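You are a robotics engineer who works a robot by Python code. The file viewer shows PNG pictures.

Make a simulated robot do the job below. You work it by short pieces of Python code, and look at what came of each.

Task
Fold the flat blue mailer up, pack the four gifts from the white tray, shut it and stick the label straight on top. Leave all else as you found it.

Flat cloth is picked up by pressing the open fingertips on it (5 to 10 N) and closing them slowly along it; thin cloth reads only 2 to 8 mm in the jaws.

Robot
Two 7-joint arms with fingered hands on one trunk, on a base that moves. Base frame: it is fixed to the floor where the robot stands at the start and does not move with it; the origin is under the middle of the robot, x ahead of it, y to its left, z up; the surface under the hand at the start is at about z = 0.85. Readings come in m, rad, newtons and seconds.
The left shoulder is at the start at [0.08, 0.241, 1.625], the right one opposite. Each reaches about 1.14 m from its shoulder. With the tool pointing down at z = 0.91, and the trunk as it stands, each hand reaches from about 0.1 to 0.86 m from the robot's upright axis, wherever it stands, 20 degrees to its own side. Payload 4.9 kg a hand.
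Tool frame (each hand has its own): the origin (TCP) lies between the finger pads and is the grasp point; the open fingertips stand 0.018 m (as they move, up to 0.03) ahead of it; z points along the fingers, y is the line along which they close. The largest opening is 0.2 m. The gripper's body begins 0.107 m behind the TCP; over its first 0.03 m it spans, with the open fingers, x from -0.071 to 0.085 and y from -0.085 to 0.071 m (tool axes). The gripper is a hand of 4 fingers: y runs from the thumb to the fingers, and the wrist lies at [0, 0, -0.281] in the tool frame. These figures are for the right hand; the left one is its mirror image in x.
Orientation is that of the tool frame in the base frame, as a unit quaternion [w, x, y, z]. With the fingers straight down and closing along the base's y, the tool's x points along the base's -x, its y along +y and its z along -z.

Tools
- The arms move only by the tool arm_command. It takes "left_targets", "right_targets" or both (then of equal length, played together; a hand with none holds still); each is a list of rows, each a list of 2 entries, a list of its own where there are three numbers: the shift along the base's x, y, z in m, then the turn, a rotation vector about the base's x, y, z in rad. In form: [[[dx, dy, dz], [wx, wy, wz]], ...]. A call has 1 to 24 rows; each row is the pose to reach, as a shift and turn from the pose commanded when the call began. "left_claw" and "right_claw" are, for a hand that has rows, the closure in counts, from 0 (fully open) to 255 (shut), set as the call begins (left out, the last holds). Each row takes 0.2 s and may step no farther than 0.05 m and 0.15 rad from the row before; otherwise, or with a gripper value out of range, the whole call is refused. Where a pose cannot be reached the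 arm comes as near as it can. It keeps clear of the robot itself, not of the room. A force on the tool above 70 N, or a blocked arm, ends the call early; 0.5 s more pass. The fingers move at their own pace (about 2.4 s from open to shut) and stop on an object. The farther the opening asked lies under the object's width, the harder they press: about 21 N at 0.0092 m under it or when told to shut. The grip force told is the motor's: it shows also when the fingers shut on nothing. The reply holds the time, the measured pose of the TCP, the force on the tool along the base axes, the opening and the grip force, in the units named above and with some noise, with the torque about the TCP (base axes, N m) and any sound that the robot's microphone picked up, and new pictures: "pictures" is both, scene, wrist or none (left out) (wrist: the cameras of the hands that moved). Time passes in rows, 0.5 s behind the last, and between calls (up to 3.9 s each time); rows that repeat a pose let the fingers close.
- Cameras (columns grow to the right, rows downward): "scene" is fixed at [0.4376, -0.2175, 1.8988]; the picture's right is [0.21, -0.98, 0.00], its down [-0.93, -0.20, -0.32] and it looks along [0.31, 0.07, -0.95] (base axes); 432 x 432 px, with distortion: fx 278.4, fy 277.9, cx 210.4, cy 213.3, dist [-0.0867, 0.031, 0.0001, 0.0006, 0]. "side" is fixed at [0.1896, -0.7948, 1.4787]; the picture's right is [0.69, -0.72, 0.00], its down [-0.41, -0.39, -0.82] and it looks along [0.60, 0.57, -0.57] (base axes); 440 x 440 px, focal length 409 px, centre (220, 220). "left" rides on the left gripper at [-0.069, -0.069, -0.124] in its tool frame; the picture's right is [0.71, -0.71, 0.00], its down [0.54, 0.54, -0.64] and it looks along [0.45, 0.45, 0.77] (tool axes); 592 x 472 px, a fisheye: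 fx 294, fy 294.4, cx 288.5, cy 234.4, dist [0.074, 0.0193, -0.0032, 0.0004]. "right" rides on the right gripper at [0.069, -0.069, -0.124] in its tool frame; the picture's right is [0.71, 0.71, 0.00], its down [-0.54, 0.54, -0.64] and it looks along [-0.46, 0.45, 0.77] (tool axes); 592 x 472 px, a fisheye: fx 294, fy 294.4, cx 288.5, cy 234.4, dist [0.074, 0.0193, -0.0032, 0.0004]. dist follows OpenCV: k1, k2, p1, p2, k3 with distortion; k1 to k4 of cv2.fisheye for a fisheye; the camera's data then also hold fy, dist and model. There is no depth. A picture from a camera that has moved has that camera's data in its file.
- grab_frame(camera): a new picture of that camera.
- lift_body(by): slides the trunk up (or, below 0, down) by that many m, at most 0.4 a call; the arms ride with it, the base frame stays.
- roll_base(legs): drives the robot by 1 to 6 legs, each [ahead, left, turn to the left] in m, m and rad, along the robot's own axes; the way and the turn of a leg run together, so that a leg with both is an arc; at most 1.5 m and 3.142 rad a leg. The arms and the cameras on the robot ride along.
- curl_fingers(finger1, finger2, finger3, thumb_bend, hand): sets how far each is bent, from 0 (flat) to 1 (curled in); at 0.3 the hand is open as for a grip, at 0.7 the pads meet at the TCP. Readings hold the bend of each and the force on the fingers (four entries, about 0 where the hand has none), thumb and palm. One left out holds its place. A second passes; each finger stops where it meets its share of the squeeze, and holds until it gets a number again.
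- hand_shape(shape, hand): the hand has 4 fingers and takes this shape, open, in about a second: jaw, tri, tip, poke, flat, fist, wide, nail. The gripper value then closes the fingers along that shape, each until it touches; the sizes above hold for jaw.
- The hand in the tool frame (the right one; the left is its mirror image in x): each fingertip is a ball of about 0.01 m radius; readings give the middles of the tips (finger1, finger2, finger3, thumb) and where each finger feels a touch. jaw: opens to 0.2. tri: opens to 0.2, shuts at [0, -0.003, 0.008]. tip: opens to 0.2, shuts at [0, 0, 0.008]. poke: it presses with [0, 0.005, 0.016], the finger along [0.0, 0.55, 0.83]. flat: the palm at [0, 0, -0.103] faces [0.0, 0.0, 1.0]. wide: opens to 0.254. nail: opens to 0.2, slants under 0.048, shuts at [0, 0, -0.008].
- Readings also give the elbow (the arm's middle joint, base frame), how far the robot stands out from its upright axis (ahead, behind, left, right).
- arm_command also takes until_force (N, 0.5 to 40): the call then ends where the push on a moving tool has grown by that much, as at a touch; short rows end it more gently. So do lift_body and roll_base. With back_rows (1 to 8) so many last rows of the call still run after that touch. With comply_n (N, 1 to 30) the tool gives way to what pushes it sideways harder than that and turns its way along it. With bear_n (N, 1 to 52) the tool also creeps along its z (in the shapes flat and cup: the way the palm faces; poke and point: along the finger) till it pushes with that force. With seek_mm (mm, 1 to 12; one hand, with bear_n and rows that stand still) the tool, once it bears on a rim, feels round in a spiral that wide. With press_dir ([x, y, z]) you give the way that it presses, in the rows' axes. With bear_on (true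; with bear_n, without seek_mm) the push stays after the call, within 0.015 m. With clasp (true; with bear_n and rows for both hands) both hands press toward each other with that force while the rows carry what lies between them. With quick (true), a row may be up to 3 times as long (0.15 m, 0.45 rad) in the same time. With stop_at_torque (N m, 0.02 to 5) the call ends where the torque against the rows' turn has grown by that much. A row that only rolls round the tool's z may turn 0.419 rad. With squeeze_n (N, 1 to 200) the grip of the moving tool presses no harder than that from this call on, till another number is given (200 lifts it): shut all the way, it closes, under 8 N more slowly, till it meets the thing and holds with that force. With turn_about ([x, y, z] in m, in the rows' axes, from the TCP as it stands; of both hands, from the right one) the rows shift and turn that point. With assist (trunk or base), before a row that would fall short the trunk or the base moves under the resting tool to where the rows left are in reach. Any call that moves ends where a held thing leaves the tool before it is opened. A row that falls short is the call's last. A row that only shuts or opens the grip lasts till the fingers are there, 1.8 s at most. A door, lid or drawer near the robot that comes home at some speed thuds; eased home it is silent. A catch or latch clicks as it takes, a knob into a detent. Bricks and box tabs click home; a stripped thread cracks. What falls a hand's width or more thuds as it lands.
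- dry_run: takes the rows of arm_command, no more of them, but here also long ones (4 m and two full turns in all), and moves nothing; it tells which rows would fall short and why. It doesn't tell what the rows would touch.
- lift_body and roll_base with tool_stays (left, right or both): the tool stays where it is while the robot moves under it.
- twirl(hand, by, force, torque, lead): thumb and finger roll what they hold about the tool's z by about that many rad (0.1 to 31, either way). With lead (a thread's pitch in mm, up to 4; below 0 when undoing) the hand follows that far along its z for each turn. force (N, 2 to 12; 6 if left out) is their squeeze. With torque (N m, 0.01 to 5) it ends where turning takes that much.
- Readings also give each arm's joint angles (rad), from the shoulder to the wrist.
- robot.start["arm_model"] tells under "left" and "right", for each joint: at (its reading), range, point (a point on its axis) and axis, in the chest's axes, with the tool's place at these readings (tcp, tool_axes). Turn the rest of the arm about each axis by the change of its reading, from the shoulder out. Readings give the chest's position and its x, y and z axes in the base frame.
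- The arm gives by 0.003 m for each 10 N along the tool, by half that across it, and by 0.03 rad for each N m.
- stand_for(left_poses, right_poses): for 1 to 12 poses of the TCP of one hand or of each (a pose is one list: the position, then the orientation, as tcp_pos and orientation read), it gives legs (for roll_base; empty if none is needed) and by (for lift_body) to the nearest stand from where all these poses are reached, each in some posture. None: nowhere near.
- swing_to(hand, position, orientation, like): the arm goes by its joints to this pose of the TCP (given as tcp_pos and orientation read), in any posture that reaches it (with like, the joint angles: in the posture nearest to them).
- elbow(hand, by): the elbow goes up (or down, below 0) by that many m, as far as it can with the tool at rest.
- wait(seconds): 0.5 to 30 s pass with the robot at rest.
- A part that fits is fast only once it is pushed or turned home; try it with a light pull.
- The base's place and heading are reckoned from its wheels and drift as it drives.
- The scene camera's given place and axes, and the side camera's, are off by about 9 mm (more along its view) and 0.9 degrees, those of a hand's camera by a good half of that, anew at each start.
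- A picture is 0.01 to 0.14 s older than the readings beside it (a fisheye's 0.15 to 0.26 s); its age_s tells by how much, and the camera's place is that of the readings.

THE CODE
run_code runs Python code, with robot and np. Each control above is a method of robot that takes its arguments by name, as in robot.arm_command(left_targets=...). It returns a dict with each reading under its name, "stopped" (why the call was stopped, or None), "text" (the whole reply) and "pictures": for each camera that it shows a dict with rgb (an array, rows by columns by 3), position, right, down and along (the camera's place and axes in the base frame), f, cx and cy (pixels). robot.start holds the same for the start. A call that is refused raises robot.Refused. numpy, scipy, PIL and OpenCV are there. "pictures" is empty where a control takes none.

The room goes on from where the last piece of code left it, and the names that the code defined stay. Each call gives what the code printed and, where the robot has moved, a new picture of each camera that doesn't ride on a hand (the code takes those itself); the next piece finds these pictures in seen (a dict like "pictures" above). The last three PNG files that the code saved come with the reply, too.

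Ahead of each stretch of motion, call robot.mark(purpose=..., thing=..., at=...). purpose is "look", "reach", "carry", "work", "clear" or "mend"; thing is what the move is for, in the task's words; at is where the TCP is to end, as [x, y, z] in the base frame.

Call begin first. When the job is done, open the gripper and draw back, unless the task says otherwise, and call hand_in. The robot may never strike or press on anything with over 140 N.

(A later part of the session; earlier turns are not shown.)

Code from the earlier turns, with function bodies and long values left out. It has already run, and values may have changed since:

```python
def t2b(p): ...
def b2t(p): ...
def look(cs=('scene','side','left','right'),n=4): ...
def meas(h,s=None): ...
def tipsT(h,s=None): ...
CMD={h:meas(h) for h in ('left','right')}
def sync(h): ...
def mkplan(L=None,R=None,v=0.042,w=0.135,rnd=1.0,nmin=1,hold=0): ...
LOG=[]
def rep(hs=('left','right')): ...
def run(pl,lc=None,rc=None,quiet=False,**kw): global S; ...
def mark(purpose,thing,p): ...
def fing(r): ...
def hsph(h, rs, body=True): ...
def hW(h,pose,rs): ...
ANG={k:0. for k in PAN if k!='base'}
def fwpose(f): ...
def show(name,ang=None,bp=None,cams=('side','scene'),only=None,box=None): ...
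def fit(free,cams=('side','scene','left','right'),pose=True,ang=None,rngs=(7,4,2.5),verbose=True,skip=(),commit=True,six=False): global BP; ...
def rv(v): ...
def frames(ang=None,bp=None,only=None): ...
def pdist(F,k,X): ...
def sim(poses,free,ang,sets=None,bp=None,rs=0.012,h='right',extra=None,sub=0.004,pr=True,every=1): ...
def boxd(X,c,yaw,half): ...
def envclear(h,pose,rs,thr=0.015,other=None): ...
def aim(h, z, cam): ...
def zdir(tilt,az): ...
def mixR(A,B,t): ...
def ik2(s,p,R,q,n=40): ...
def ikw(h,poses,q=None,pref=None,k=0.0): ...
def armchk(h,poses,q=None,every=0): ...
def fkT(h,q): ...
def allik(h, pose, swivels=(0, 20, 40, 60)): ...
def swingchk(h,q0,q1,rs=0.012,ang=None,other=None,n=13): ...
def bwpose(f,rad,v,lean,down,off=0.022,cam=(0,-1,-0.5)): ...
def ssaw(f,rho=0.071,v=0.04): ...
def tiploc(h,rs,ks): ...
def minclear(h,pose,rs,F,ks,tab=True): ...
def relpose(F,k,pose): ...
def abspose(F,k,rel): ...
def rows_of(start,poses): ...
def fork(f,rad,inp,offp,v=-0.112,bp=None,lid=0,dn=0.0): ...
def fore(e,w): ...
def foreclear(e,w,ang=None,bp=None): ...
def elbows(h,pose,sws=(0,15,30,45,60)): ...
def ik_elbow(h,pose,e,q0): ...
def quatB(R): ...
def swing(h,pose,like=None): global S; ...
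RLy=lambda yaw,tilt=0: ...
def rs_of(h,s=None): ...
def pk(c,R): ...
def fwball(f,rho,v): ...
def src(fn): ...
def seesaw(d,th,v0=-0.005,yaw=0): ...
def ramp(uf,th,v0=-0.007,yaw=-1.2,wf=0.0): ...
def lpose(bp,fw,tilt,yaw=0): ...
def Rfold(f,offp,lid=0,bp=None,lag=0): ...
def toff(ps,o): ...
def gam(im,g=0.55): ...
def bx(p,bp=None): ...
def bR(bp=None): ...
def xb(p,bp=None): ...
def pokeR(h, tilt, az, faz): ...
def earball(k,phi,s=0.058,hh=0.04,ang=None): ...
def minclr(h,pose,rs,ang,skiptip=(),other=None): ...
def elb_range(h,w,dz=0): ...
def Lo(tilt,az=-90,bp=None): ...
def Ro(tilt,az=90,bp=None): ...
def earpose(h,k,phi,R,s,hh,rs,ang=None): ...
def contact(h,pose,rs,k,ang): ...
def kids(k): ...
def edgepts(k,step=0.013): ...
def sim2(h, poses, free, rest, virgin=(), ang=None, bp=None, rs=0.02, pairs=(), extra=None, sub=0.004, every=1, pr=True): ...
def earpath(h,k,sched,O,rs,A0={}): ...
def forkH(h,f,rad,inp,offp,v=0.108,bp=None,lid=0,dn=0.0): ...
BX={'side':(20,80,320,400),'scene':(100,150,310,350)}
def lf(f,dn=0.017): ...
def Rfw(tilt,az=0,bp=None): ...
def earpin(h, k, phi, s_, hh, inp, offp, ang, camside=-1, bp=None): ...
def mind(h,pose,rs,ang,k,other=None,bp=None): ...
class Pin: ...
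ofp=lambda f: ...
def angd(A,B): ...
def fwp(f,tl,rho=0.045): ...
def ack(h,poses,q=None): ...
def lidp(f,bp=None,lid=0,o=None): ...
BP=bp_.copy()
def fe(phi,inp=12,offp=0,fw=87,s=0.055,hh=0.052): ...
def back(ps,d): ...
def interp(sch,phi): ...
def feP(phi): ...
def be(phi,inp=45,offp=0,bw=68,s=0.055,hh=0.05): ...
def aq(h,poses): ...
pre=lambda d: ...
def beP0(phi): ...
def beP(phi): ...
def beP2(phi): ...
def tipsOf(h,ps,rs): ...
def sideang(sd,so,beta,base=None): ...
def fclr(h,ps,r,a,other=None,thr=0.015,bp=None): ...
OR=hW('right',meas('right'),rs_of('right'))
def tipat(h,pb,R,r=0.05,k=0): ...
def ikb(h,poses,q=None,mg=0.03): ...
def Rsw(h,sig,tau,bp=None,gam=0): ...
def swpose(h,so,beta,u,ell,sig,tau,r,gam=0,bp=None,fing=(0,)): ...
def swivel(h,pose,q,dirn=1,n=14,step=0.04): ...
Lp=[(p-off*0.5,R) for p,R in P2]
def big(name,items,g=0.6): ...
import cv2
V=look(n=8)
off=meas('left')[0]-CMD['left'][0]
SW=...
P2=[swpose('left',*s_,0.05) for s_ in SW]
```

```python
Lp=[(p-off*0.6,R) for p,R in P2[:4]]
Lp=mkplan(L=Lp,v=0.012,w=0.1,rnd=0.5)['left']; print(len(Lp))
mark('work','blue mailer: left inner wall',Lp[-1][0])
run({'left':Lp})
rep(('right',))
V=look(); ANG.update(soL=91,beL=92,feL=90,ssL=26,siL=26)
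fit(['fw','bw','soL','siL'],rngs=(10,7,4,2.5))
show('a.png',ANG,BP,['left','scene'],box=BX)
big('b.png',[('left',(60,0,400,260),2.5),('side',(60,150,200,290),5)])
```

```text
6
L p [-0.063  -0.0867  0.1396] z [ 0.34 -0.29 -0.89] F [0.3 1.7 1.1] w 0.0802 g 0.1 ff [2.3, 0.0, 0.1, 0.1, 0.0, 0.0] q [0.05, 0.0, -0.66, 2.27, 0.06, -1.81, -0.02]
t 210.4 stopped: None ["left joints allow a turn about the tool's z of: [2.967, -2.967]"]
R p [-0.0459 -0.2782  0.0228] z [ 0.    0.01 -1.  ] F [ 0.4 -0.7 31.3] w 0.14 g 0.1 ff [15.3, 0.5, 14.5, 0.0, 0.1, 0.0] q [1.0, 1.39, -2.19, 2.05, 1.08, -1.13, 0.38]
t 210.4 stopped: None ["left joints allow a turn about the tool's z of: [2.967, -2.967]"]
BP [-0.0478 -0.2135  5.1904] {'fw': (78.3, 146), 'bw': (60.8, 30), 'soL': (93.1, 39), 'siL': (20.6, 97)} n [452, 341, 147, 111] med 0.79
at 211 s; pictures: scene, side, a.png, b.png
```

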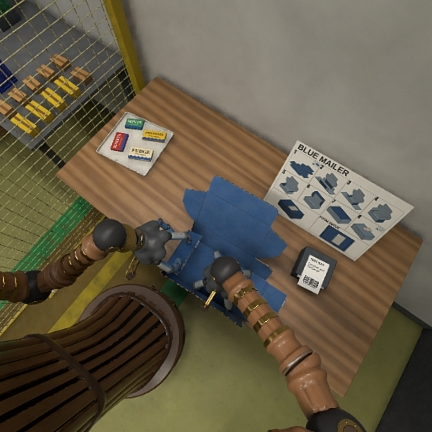

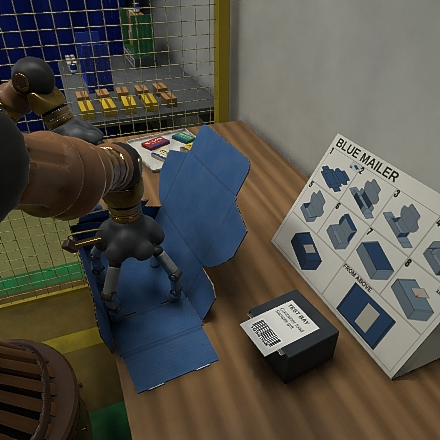

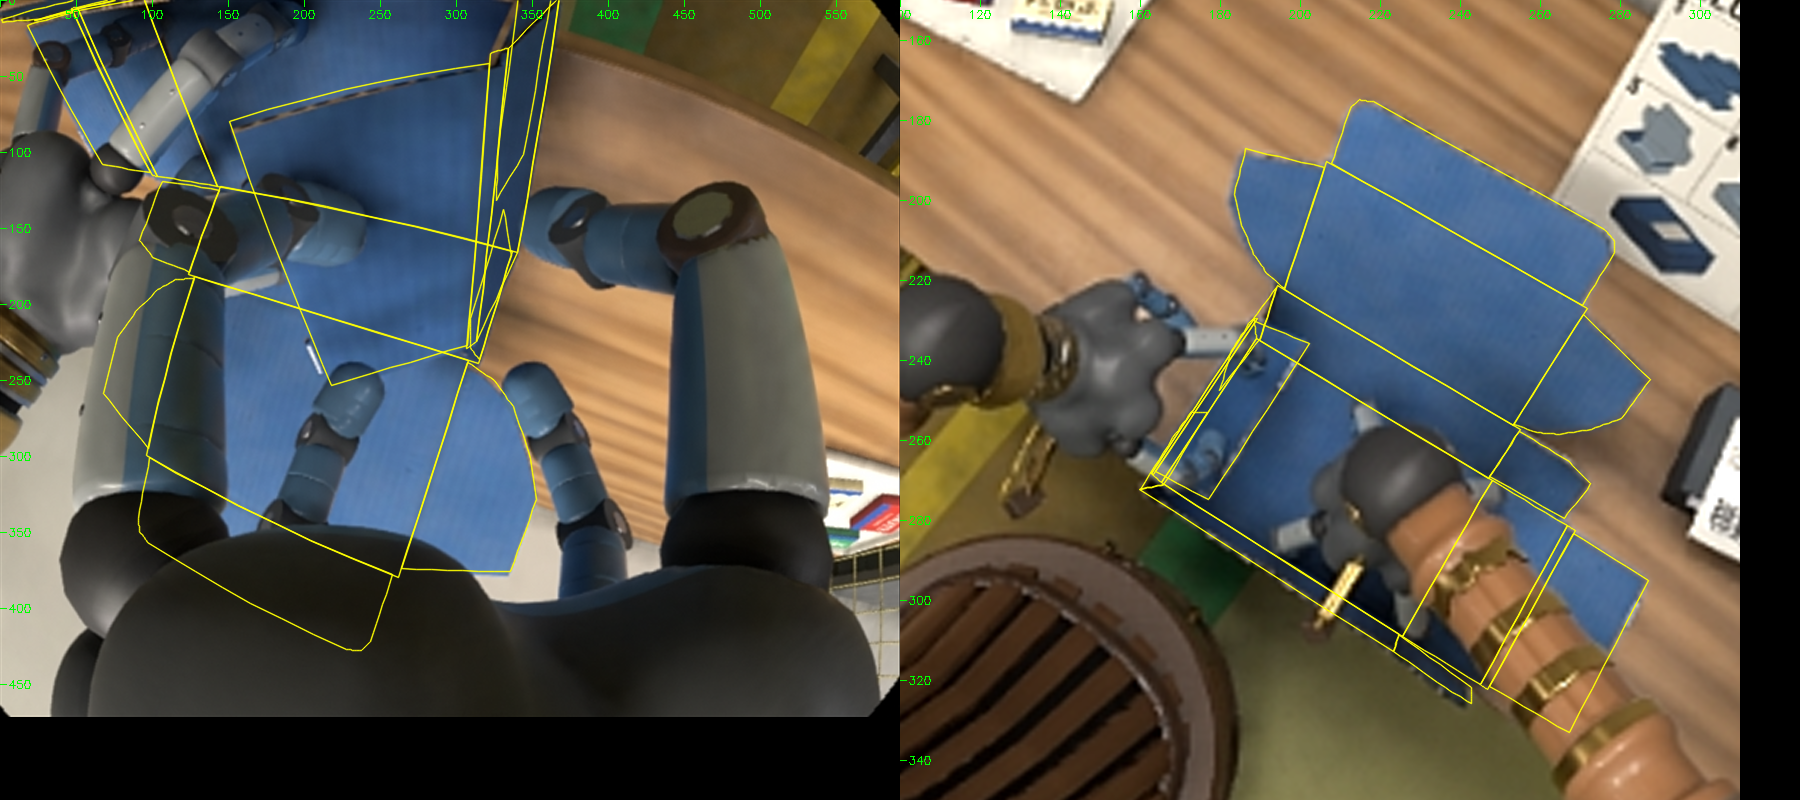

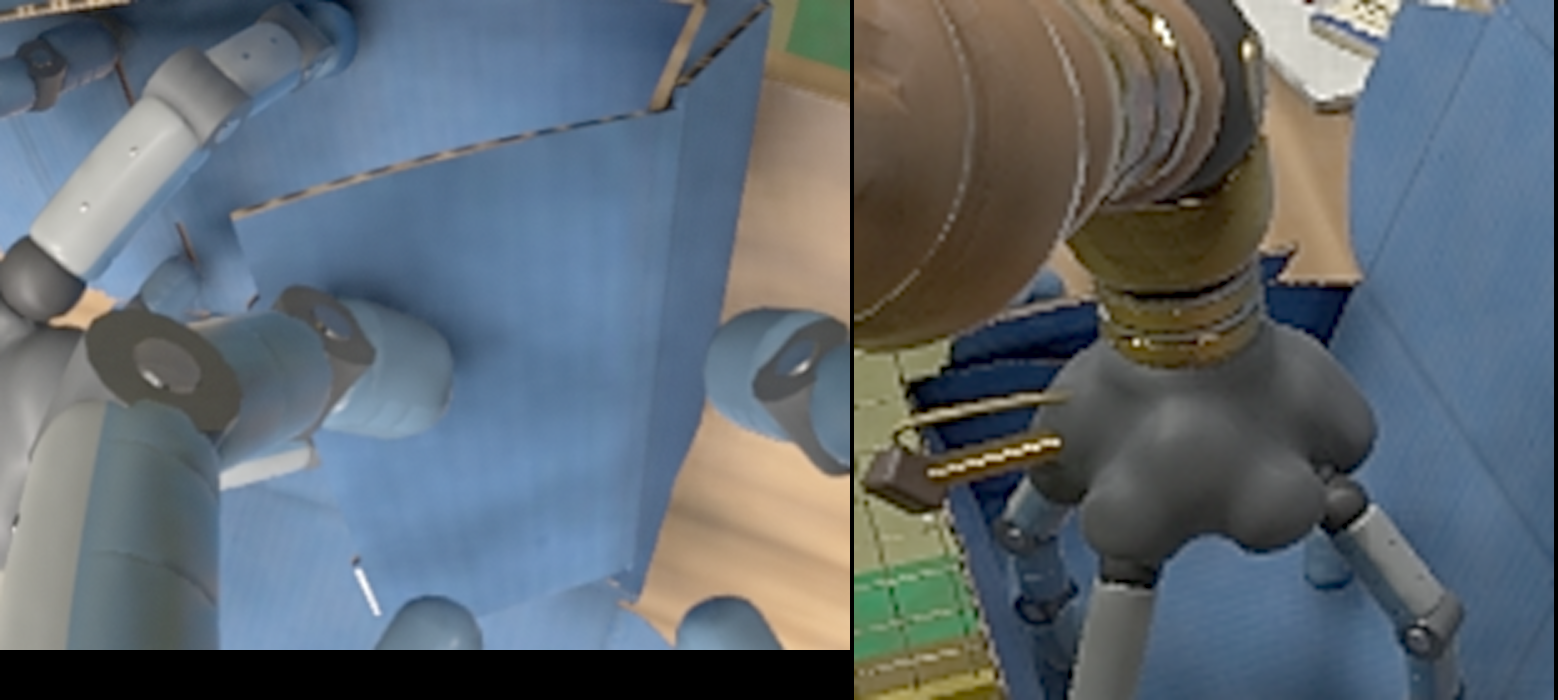

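```python
off=meas('left')[0]-CMD['left'][0]; print(off)
SW=[(92,60,-0.035,0.055,16,17),(92,70,-0.033,0.053,14,13),(91,80,-0.031,0.051,13,9)]
P2=[swpose('left',*s_,0.05) for s_ in SW]
for s_,ps in zip(SW,P2): print(s_,xb(ps[0]).round(3),fclr('left',ps,0.05,sideang('L',s_[0],s_[1]),OR))
Lp=[(p-off*0.6,R) for p,R in P2]
Lp=mkplan(L=Lp,v=0.007,w=0.1,rnd=0.5)['left']; print(len(Lp))
ack('left',Lp)
mark('work','blue mailer: left inner wall',Lp[-1][0])
run({'left':Lp})
rep(('right',))
V=look(); ANG.update(soL=91,ssL=50,siL=28)
fit(['fw','bw','soL','siL'],rngs=(10,7,4,2.5))
show('a.png',ANG,BP,['left','scene'],box=BX)
big('b.png',[('left',(60,0,400,260),2.5),('side',(60,150,200,290),5)])
```

```text
[-0.00029547 -0.00185328  0.00010175]
(92, 60, -0.035, 0.055, 16, 17) [-0.003  0.12   0.132] {'f1:siL': -1}
(92, 70, -0.033, 0.053, 14, 13) [-0.001  0.115  0.125] {'f1:siL': 0, 'th:feL': 13, 'th:soL': 13, 'th:ssL': 13, 'th:siL': 13}
(91, 80, -0.031, 0.051, 13, 9) [0.002 0.113 0.119] {'f1:siL': 0, 'th:feL': 11, 'th:soL': 10, 'th:ssL': 10, 'th:siL': 10}
4
left forearm-trunk 0.249 ik err 0.0000 last q [-0.02  0.17 -0.71  2.1   0.06 -1.96  0.07] elbow [-0.38  0.18  0.17] max|v| 0.19 min elbow w 0.16 | q4max 2.23 q6 -1.96 -1.83
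L p [-0.0573 -0.1021  0.1215] z [ 0.23 -0.14 -0.96] F [-0.8 -0.9  8. ] w 0.0805 g 0.0 ff [7.4, 0.0, 0.1, 0.1, 0.1, 0.0] q [-0.02, 0.17, -0.7, 2.12, 0.07, -1.97, 0.08]
t 211.8 stopped: None ["left joints allow a turn about the tool's z of: [4.712, -2.967]"]
R p [-0.0459 -0.2786  0.0227] z [ 0. -0. -1.] F [ 0.2 -1.2 28.9] w 0.1396 g 0.0 ff [14.1, 1.9, 13.7, 0.0, 0.0, 0.0] q [1.0, 1.38, -2.19, 2.05, 1.07, -1.13, 0.39]
t 211.8 stopped: None ["left joints allow a turn about the tool's z of: [4.712, -2.967]"]
BP [-0.0479 -0.2135  5.2499] {'fw': (78.1, 186), 'bw': (64.0, 23), 'soL': (93.0, 50), 'siL': (24.9, 77)} n [437, 318, 172, 112] med 0.80
at 212 s; pictures: scene, side, a.png, b.png
```

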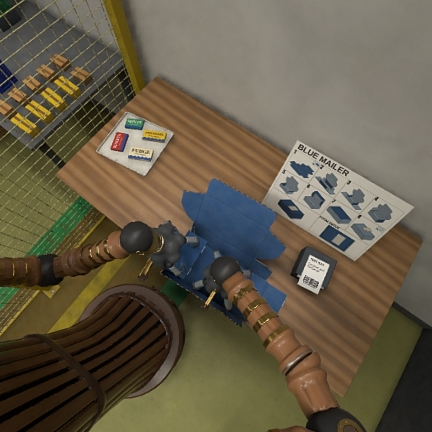

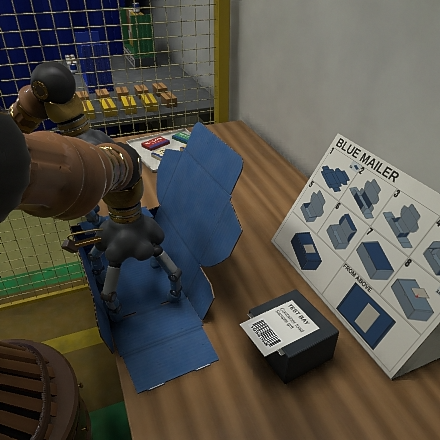

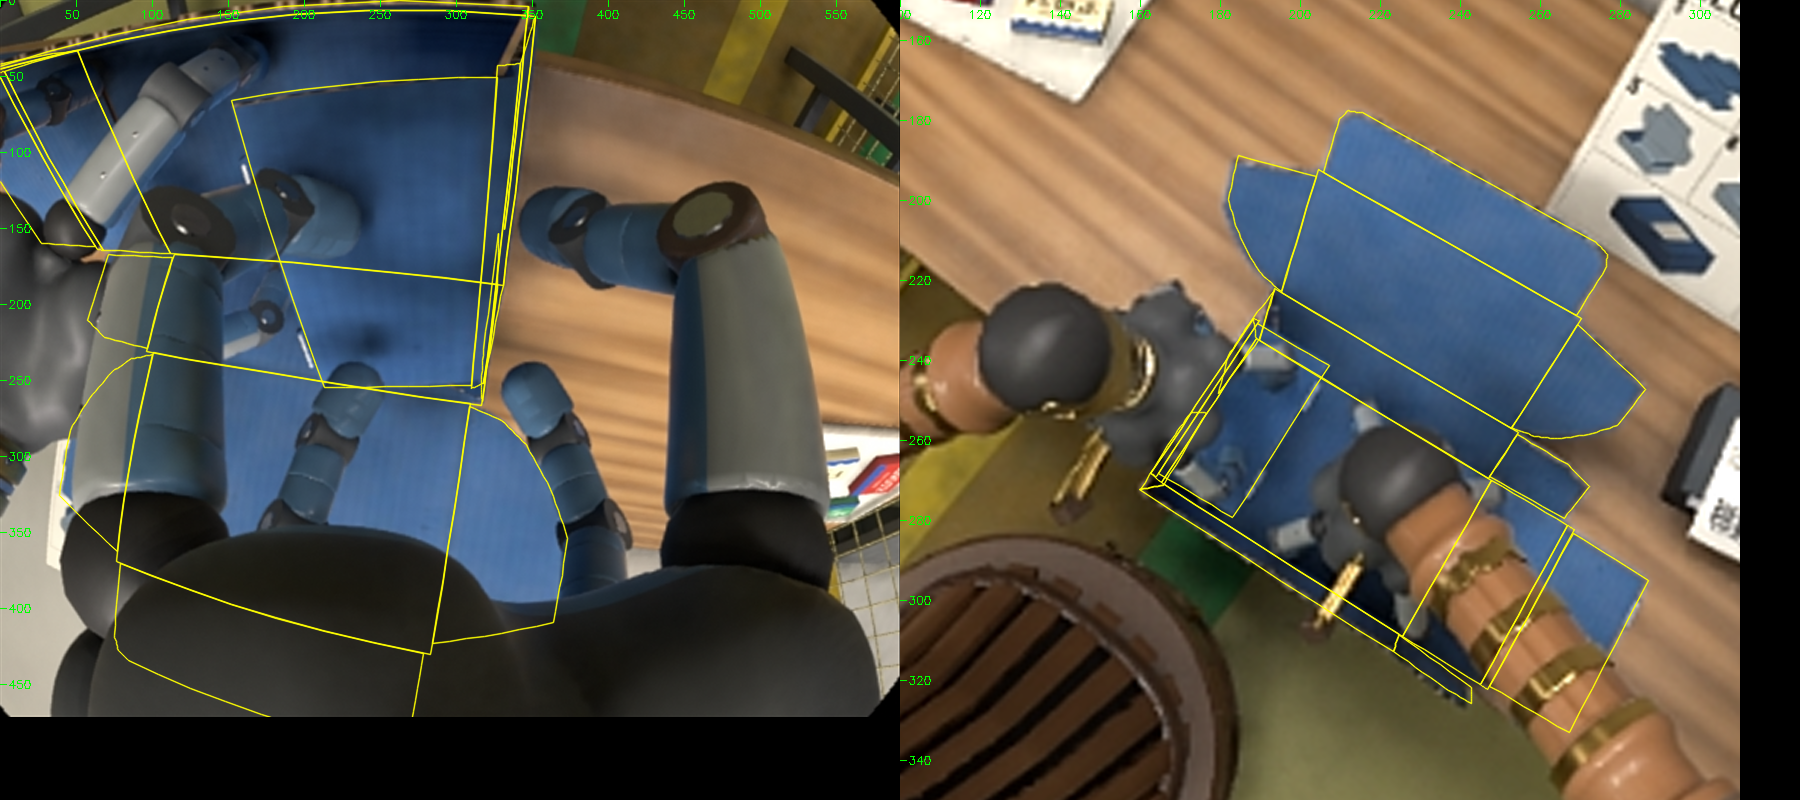

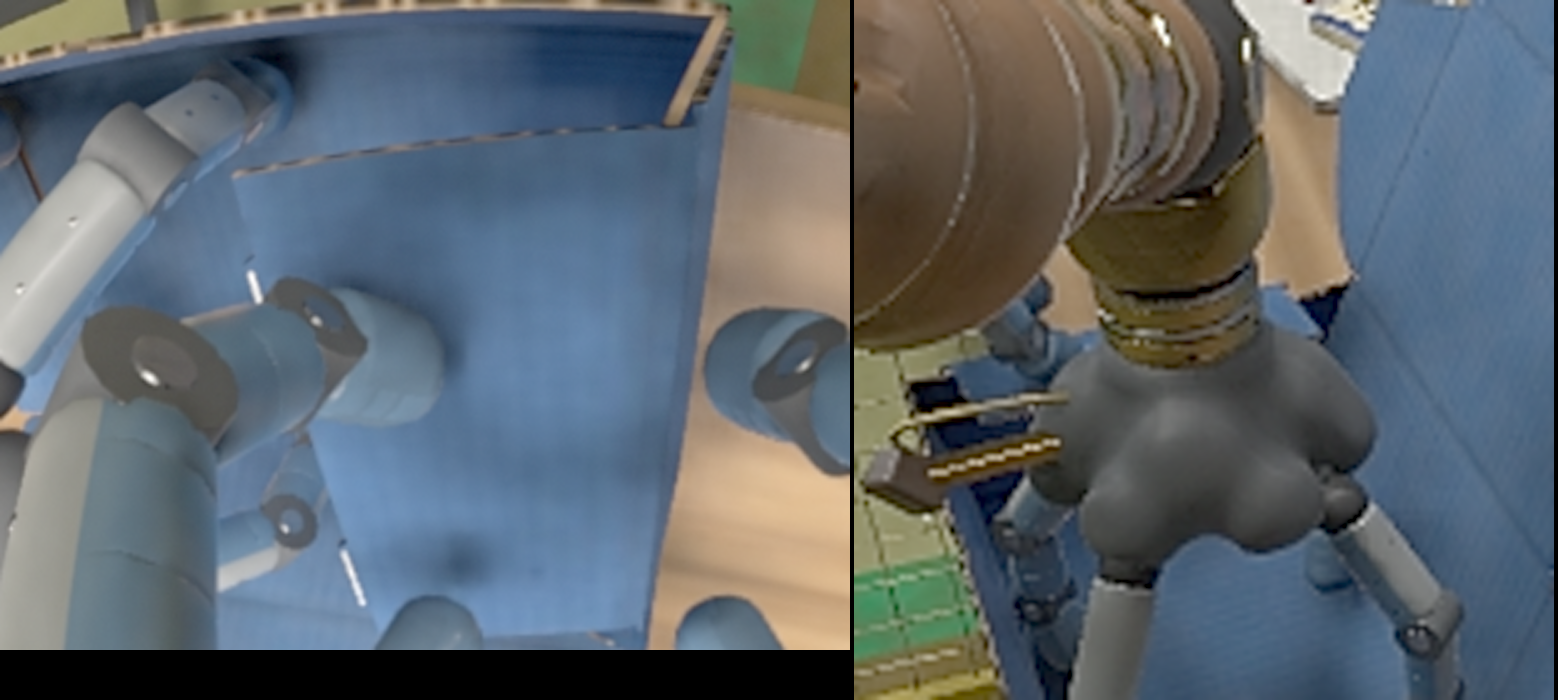

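```python
for r in (0.01,0.03,0.05,0.08,0.095,0.11,0.125,0.137): 
    f=fing(r); print(r,f.round(4).tolist(),np.linalg.norm(np.diff(f,axis=0),axis=1).round(4))
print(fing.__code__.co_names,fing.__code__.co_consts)
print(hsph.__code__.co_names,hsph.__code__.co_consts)
print(robot.start['text'][:1500])
```

```text
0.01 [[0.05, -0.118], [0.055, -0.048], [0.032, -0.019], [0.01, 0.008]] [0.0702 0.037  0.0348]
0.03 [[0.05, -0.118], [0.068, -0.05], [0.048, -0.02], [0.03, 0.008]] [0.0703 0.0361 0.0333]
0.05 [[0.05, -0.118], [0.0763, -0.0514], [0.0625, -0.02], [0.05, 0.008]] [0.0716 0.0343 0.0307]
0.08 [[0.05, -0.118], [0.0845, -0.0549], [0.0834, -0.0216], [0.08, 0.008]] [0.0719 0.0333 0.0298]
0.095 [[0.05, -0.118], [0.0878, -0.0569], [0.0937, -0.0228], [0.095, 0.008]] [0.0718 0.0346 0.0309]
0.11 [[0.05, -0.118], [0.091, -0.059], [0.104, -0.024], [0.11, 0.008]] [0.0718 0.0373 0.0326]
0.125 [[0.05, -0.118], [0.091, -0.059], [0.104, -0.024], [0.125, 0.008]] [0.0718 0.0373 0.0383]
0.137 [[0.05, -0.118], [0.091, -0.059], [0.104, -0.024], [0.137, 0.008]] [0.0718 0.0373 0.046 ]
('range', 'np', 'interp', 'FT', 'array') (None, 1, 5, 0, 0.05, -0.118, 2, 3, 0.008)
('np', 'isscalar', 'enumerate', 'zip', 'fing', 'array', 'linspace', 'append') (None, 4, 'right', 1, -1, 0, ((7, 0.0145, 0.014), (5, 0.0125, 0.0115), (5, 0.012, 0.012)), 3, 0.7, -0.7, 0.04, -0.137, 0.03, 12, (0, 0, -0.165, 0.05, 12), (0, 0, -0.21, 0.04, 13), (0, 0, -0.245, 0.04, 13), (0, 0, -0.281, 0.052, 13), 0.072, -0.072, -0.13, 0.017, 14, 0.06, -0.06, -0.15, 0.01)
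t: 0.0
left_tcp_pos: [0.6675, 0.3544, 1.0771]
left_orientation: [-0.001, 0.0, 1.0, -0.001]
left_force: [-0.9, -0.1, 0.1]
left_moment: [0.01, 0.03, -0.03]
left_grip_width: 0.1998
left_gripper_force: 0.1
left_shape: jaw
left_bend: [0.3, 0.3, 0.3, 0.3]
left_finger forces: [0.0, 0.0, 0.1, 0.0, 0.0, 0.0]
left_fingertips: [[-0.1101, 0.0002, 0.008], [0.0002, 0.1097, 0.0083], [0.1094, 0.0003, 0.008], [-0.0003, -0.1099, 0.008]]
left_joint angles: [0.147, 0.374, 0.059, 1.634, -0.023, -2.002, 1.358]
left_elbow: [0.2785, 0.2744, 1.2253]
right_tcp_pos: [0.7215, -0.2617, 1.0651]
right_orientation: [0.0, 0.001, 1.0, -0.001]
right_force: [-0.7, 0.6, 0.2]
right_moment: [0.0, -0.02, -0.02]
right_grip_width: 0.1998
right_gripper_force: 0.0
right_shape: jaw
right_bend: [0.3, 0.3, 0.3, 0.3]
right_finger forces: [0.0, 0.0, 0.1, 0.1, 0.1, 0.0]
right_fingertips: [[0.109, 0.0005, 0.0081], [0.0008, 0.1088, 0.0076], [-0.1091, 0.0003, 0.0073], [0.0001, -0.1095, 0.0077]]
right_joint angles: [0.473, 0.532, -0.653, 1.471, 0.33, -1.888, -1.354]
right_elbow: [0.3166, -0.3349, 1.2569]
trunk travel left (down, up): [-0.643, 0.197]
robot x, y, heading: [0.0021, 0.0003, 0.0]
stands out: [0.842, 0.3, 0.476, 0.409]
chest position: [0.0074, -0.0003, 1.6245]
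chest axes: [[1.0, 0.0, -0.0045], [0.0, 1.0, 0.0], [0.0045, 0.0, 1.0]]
at 212 s; pictures: none, as the robot has not moved
```

```python
mark('mend','blue mailer: left inner wall',CMD['left'][0])
S=robot.elbow(hand='left',by=0.16); LOG.append(S)
rep()
print(b2t(np.array(S['left_elbow'])), meas('left')[0]-CMD['left'][0], angd(meas('left')[1],CMD['left'][1]))
print(S['text'][:300])
```

```text
L p [-0.0567 -0.0997  0.1198] z [ 0.24 -0.14 -0.96] F [-1.1  0.5  5.2] w 0.0797 g 0.1 ff [5.0, 0.1, 0.0, 0.0, 0.0, 0.0] q [0.5, 0.91, -1.72, 2.12, 0.69, -1.65, 0.87]
R p [-0.0459 -0.2787  0.0221] z [ 0.  0. -1.] F [-0.1 -0.7 28.8] w 0.1393 g 0.0 ff [14.9, 1.0, 12.9, 0.0, 0.1, 0.1] q [1.0, 1.39, -2.19, 2.05, 1.07, -1.13, 0.38]
t 215.2 stopped: None []
[-0.15364213  0.34758895  0.32290009] [-0.00051362 -0.00026313  0.00085411] 0.5028773149512762
t: 215.2
left_tcp_pos: [0.6082, -0.059, 0.9686]
left_orientation: [0.129, 0.963, 0.23, 0.051]
left_force: [-0.8, 0.9, 5.2]
left_moment: [-0.1, 0.25, -0.02]
left_grip_width: 0.0797
left_gripper_force: 0.1
left_shape: jaw
left_bend: [0.54, 0.54, 0.54, 0.54]
left_finger forces: [5.0, 0.1, 0.0, 0.0, 0.0
at 215 s; pictures: scene, side
```

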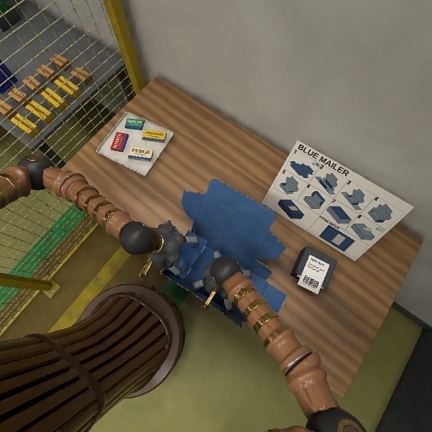

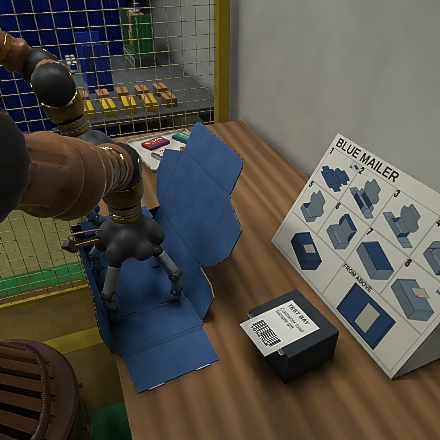

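```python
V=look()
fit(['fw','bw','soL','siL'],rngs=(10,7,4,2.5))
print([xb(t).round(4) for t in tipsT('left')])
show('a.png',ANG,BP,['left','right'])
big('b.png',[('left',(60,0,400,300),2.5),('right',(400,60,592,400),2.2)])
```

```text
BP [-0.0476 -0.2136  5.1355] {'fw': (78.5, 174), 'bw': (64.2, 25), 'soL': (93.1, 49), 'siL': (23.0, 76)} n [434, 320, 153, 107] med 0.78
[array([-0.0317,  0.0769,  0.1104]), array([0.0377, 0.0795, 0.1258]), array([0.0372, 0.1489, 0.1143]), array([-0.0314,  0.1465,  0.0987])]
at 215 s; pictures: a.png, b.png
```

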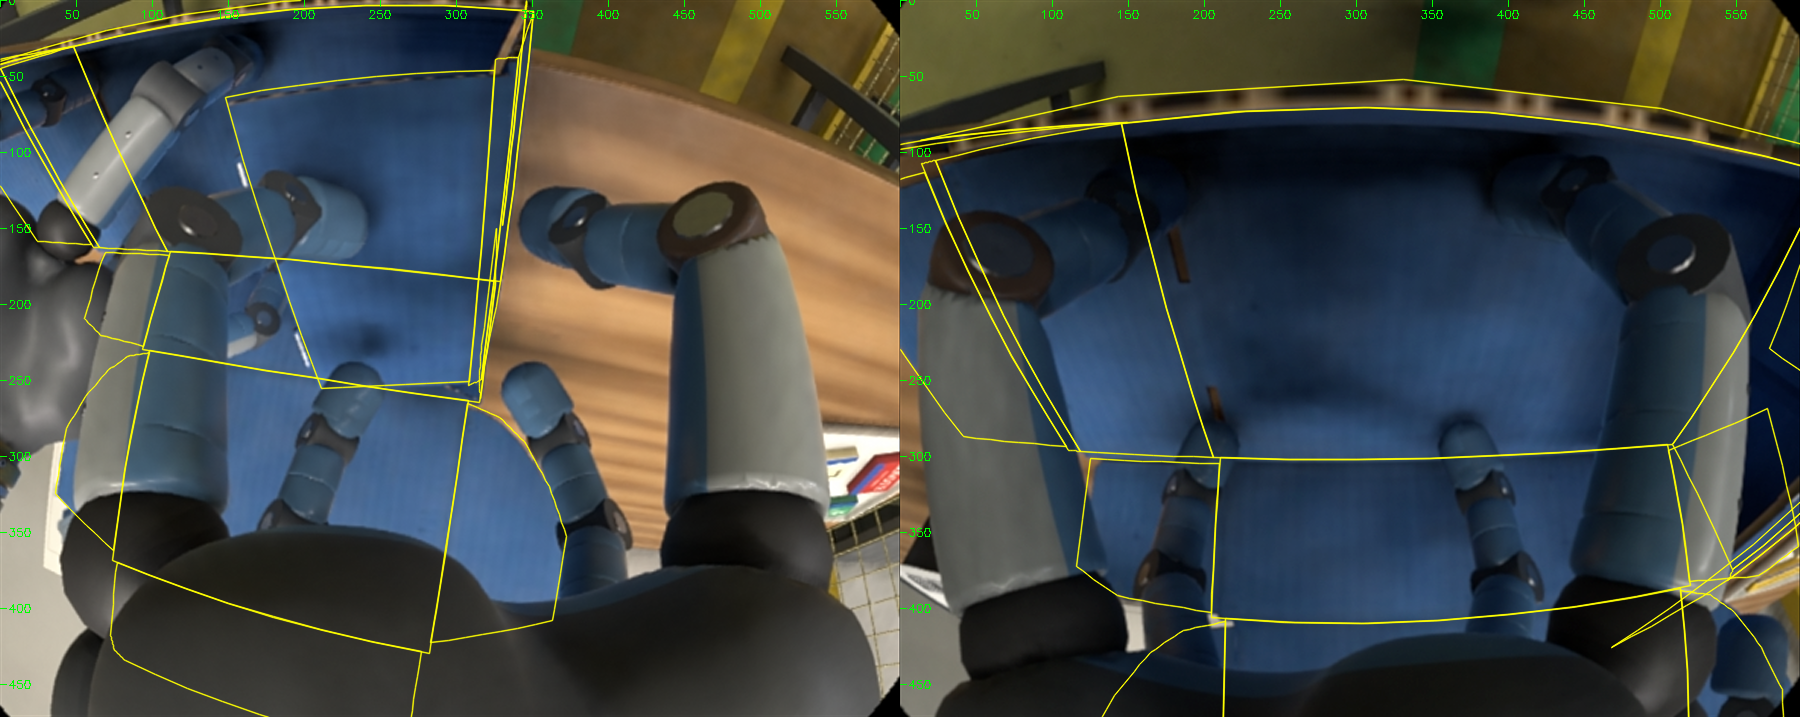

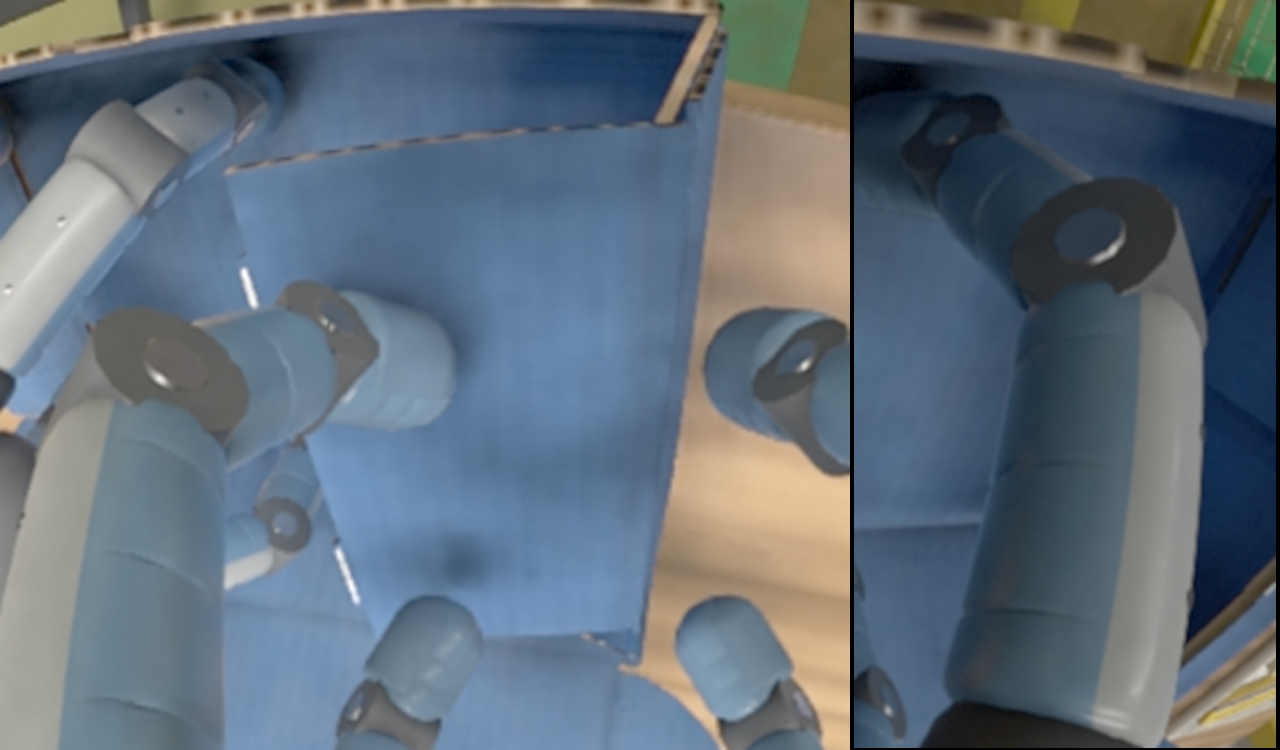

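```python
t1=xb(tipsOf('left',CMD['left'],[0.05]*4)[0]); print(t1)
Lp=[tipat('left',(t1[0]-0.002*t,t1[1],t1[2]+0.0005*t),Rsw('left',13*(1-t),9-2*t)) for t in (0.35,0.7,1,1,1)]
print([round(angd(a[1],b[1]),1) for a,b in zip([CMD['left']]+Lp,Lp)])
rowsL=rows_of(CMD['left'],Lp)
upB=lambda d:(t2b(np.array(d,float))-t2b(np.zeros(3))).tolist()
rowsR=[[upB(bR()@np.array(d)),[0,0,0]] for d in ([0,0,0.001],[0,0,0.012],[0,0,0.04],[-0.003,0.004,0.072],[-0.01,0.01,0.092])]
mark('mend','blue mailer: front wall',bx((-0.012,-0.055,0.11)))
S=robot.arm_command(left_targets=rowsL,right_targets=rowsR); LOG.append(S)
CMD['left']=Lp[-1]; sync('right'); rep()
V=look()
fit(['fw','bw','soL','siL'],rngs=(7,4,2.5))
print(xb(CMD['right'][0]), CMD['right'][0]-meas('right')[0])
show('a.png',ANG,BP,['left','right'])
```

```text
[-0.03099305  0.07707957  0.10892248]
[np.float64(4.6), np.float64(4.6), np.float64(3.9), np.float64(0.0), np.float64(0.0)]
L p [-0.0546 -0.1018  0.114 ] z [ 0.01 -0.13 -0.99] F [-0.7  0.6  5. ] w 0.0793 g 0.1 ff [3.8, 0.9, 0.0, 0.0, 0.1, 0.0] q [0.46, 0.9, -1.61, 1.98, 0.94, -1.66, 0.74]
R p [-0.0572 -0.269   0.1054] z [ 0. -0. -1.] F [ 0.1 -0.4  0. ] w 0.1416 g 0.0 ff [0.0, 0.0, 0.0, 0.1, 0.0, 0.0] q [1.02, 1.48, -2.09, 2.2, 1.17, -1.22, 0.44]
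t 217.3 stopped: None ["left joints allow a turn about the tool's z of: [4.014, -2.618]", "right joints allow a turn about the tool's z of: [3.142, -3.665]"]
BP [-0.0469 -0.2135  5.0056] {'fw': (78.4, 211), 'bw': (64.6, 42), 'soL': (92.1, 39), 'siL': (28.3, 88)} n [471, 304, 188, 214] med 0.93
[-0.01509573 -0.05445877  0.10540009] [0. 0. 0.]
at 217 s; pictures: scene, side, a.png
```

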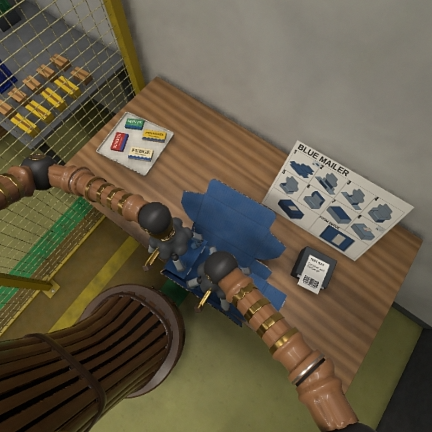

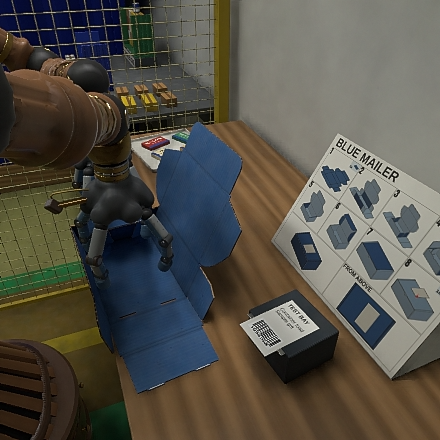

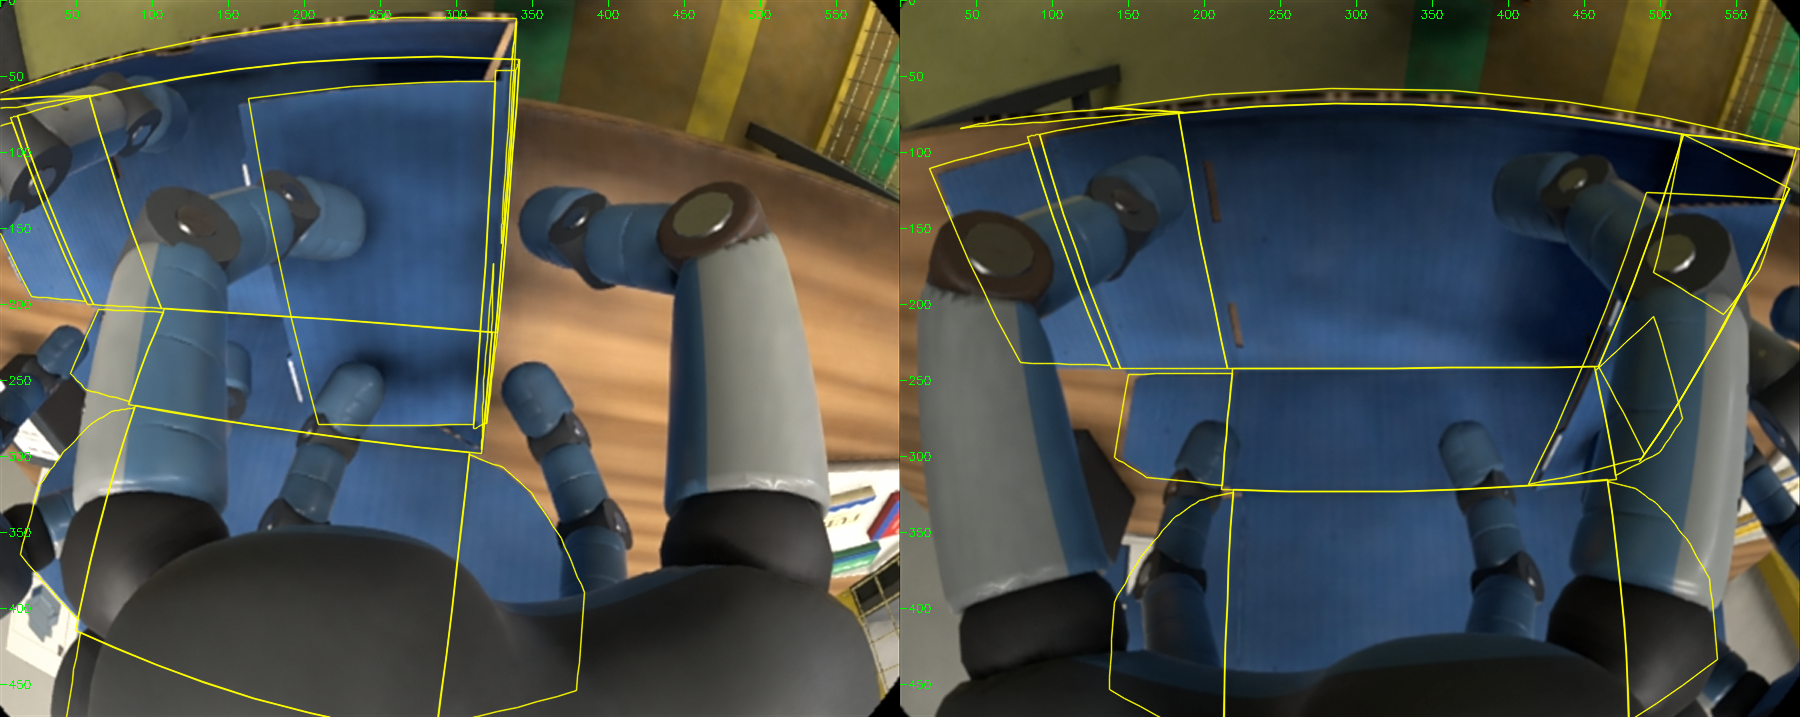

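```python
OL=hW('left',meas('left'),rs_of('left'))
RV=bR()@aim('right',(0,0,-1),(-1,0,0))
Rw=[(bx((-0.052,-0.05,0.106)),RV,0.025),(bx((-0.062,-0.048,0.094)),RV,0.02),(bx((-0.061,-0.047,0.072)),RV,0.016),(bx((-0.052,-0.047,0.07)),RV,0.008),(bx((-0.037,-0.047,0.071)),RV,0.005)]
pl=mkplan(R=Rw,rnd=0.5)
for ps in pl['right']: print(xb(ps[0]).round(3),fclr('right',ps,0.08,ANG,OL,thr=0.012))
ack('right',pl['right'])
mark('mend','blue mailer: front wall',pl['right'][-1][0])
run(pl); rep(('left',))
V=look(); ANG['fw']=89
fit(['fw','bw','soL','siL'],rngs=(7,4,2.5))
show('a.png',ANG,BP,['left','right'])
```

```text
[-0.039 -0.052  0.106] {'f1:fw': 4, 'th:fw': 4}
[-0.058 -0.049  0.099] {'f1:fw': 5, 'th:fw': 5}
[-0.062 -0.048  0.084] {'f1:fw': 7, 'th:fw': 7}
[-0.059 -0.047  0.072] {'f1:fw': 5, 'th:fw': 5, 'other': 38}
[-0.052 -0.047  0.07 ] {'f1:fw': -1, 'th:fw': -1, 'other': 37}
[-0.047 -0.047  0.07 ] {'f1:fw': -6, 'th:fw': -6, 'th:feR': 10, 'other': 37}
[-0.042 -0.047  0.071] {'f1:fw': -11, 'th:fw': -11, 'th:feR': 9, 'other': 37}
[-0.037 -0.047  0.071] {'f1:fw': -13, 'th:fw': -13, 'th:feR': 9, 'other': 38}
right forearm-trunk 0.511 ik err 0.0001 last q [ 1.01  1.43 -2.16  2.19  1.09 -1.2   0.46] elbow [-0.21 -0.62  0.52] max|v| 0.63 min elbow w 0.52 | q4max 2.28 q6 -1.22 -1.2
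R p [-0.0791 -0.2647  0.0705] z [ 0.  0. -1.] F [-1.1  0.6 -0.4] w 0.1371 g 0.1 ff [0.6, 0.0, 0.0, 0.0, 0.0, 0.1] q [1.02, 1.44, -2.16, 2.21, 1.08, -1.2, 0.46]
t 219.5 stopped: None ["right joints allow a turn about the tool's z of: [3.142, -3.84]"]
L p [-0.0542 -0.1017  0.1129] z [ 0.01 -0.13 -0.99] F [1.  0.  5.1] w 0.0796 g 0.2 ff [0.0, 4.6, 0.0, 0.1, 0.0, 0.0] q [0.46, 0.91, -1.6, 1.98, 0.94, -1.66, 0.74]
t 219.5 stopped: None ["right joints allow a turn about the tool's z of: [3.142, -3.84]"]
BP [-0.0402 -0.215   7.6326] {'fw': (80.6, 80), 'bw': (64.7, 72), 'soL': (90.3, 24), 'siL': (29.5, 80)} n [437, 328, 139, 75] med 0.85
at 220 s; pictures: scene, side, a.png
```

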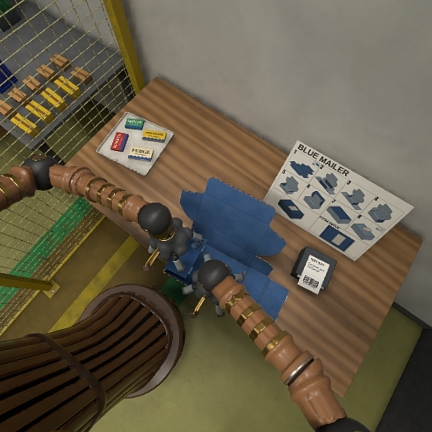

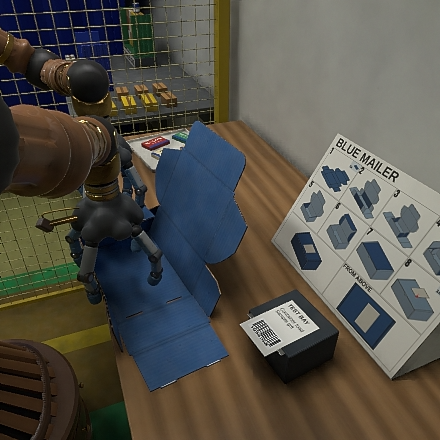

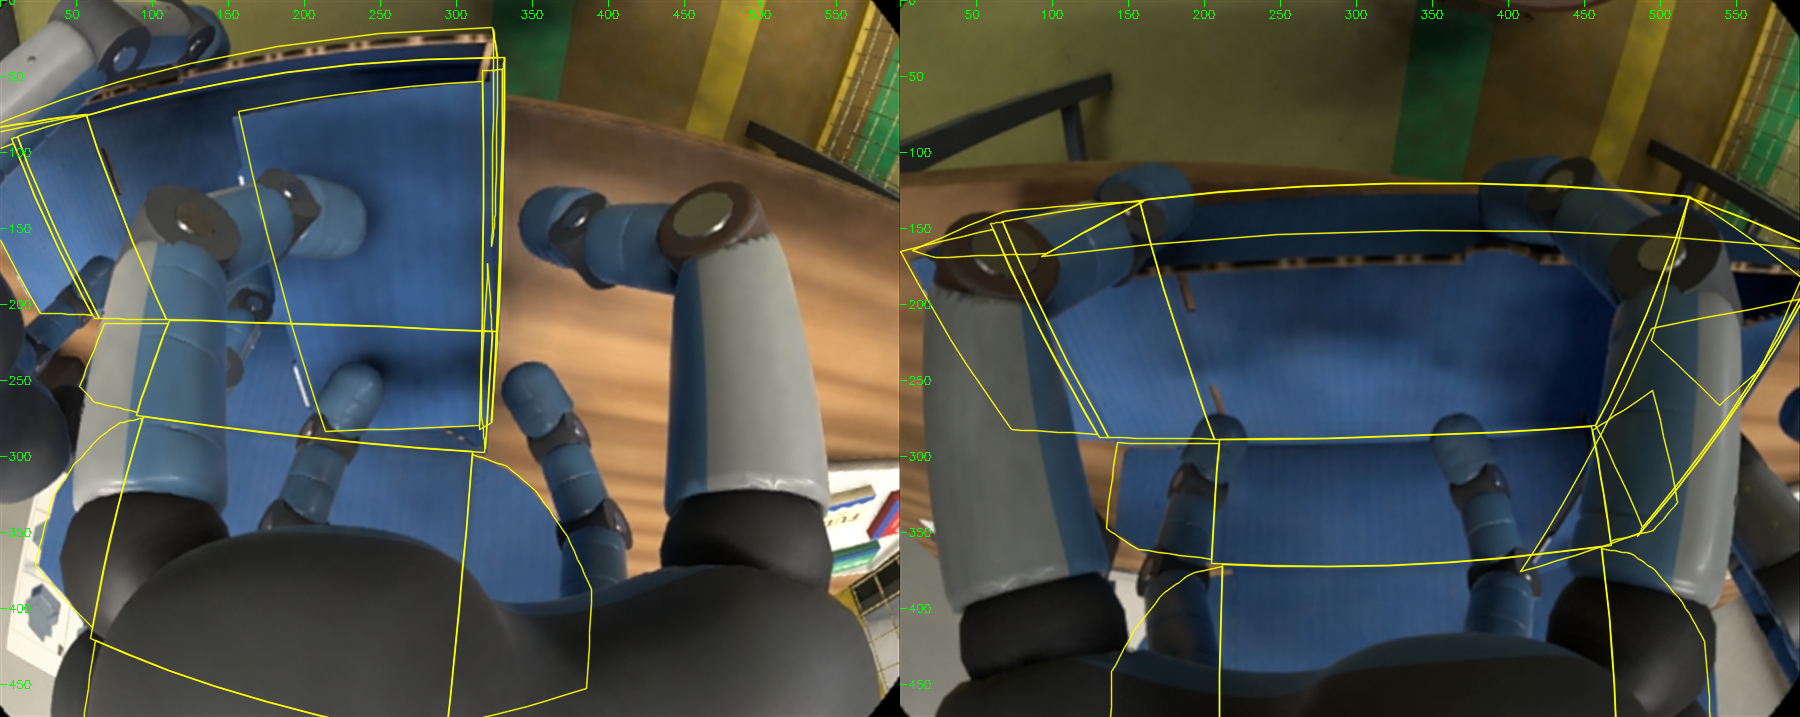

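```python
for f0 in (84,87,90):
    a=dict(ANG); a.update(fw=f0,feL=98,beL=118)
    fit(['fw','bw','soL','siL'],ang=a,rngs=(4,2.5),commit=False,six=True)
ANG.update(fw=86,feL=98,beL=118)
show('a.png',ANG,BP,['left','right'])
big('b.png',[('left',(60,0,400,300),2.5),('right',(330,100,592,400),2.5)])
print([xb(t).round(4) for t in tipsT('right')], S['right_touch'] if 'right_touch' in S else None)
```

```text
BP [-4.0500e-02 -2.1530e-01  7.7828e+00  6.0000e-04  4.2100e-02  4.8690e-01] {'fw': (83.3, 86), 'bw': (65.1, 72), 'soL': (90.3, 14), 'siL': (29.8, 80)} n [430, 331, 126, 76] med 0.79
BP [-4.0600e-02 -2.1520e-01  7.6731e+00  8.0000e-04 -6.1700e-02  4.3350e-01] {'fw': (85.5, 93), 'bw': (65.0, 72), 'soL': (90.4, 16), 'siL': (30.0, 82)} n [437, 328, 130, 78] med 0.85
BP [-0.04   -0.2148  7.5876 -0.     -0.0133  0.2258] {'fw': (87.0, 94), 'bw': (64.9, 72), 'soL': (90.6, 16), 'siL': (29.0, 82)} n [432, 320, 133, 79] med 0.81
[array([-0.0987,  0.0123,  0.0622]), array([0.0123, 0.0081, 0.0625]), array([ 0.0073, -0.1014,  0.062 ]), array([-0.1036, -0.0975,  0.0623])] [[0.0728, 0.0046, 0.0067], None, None, None]
at 220 s; pictures: a.png, b.png
```

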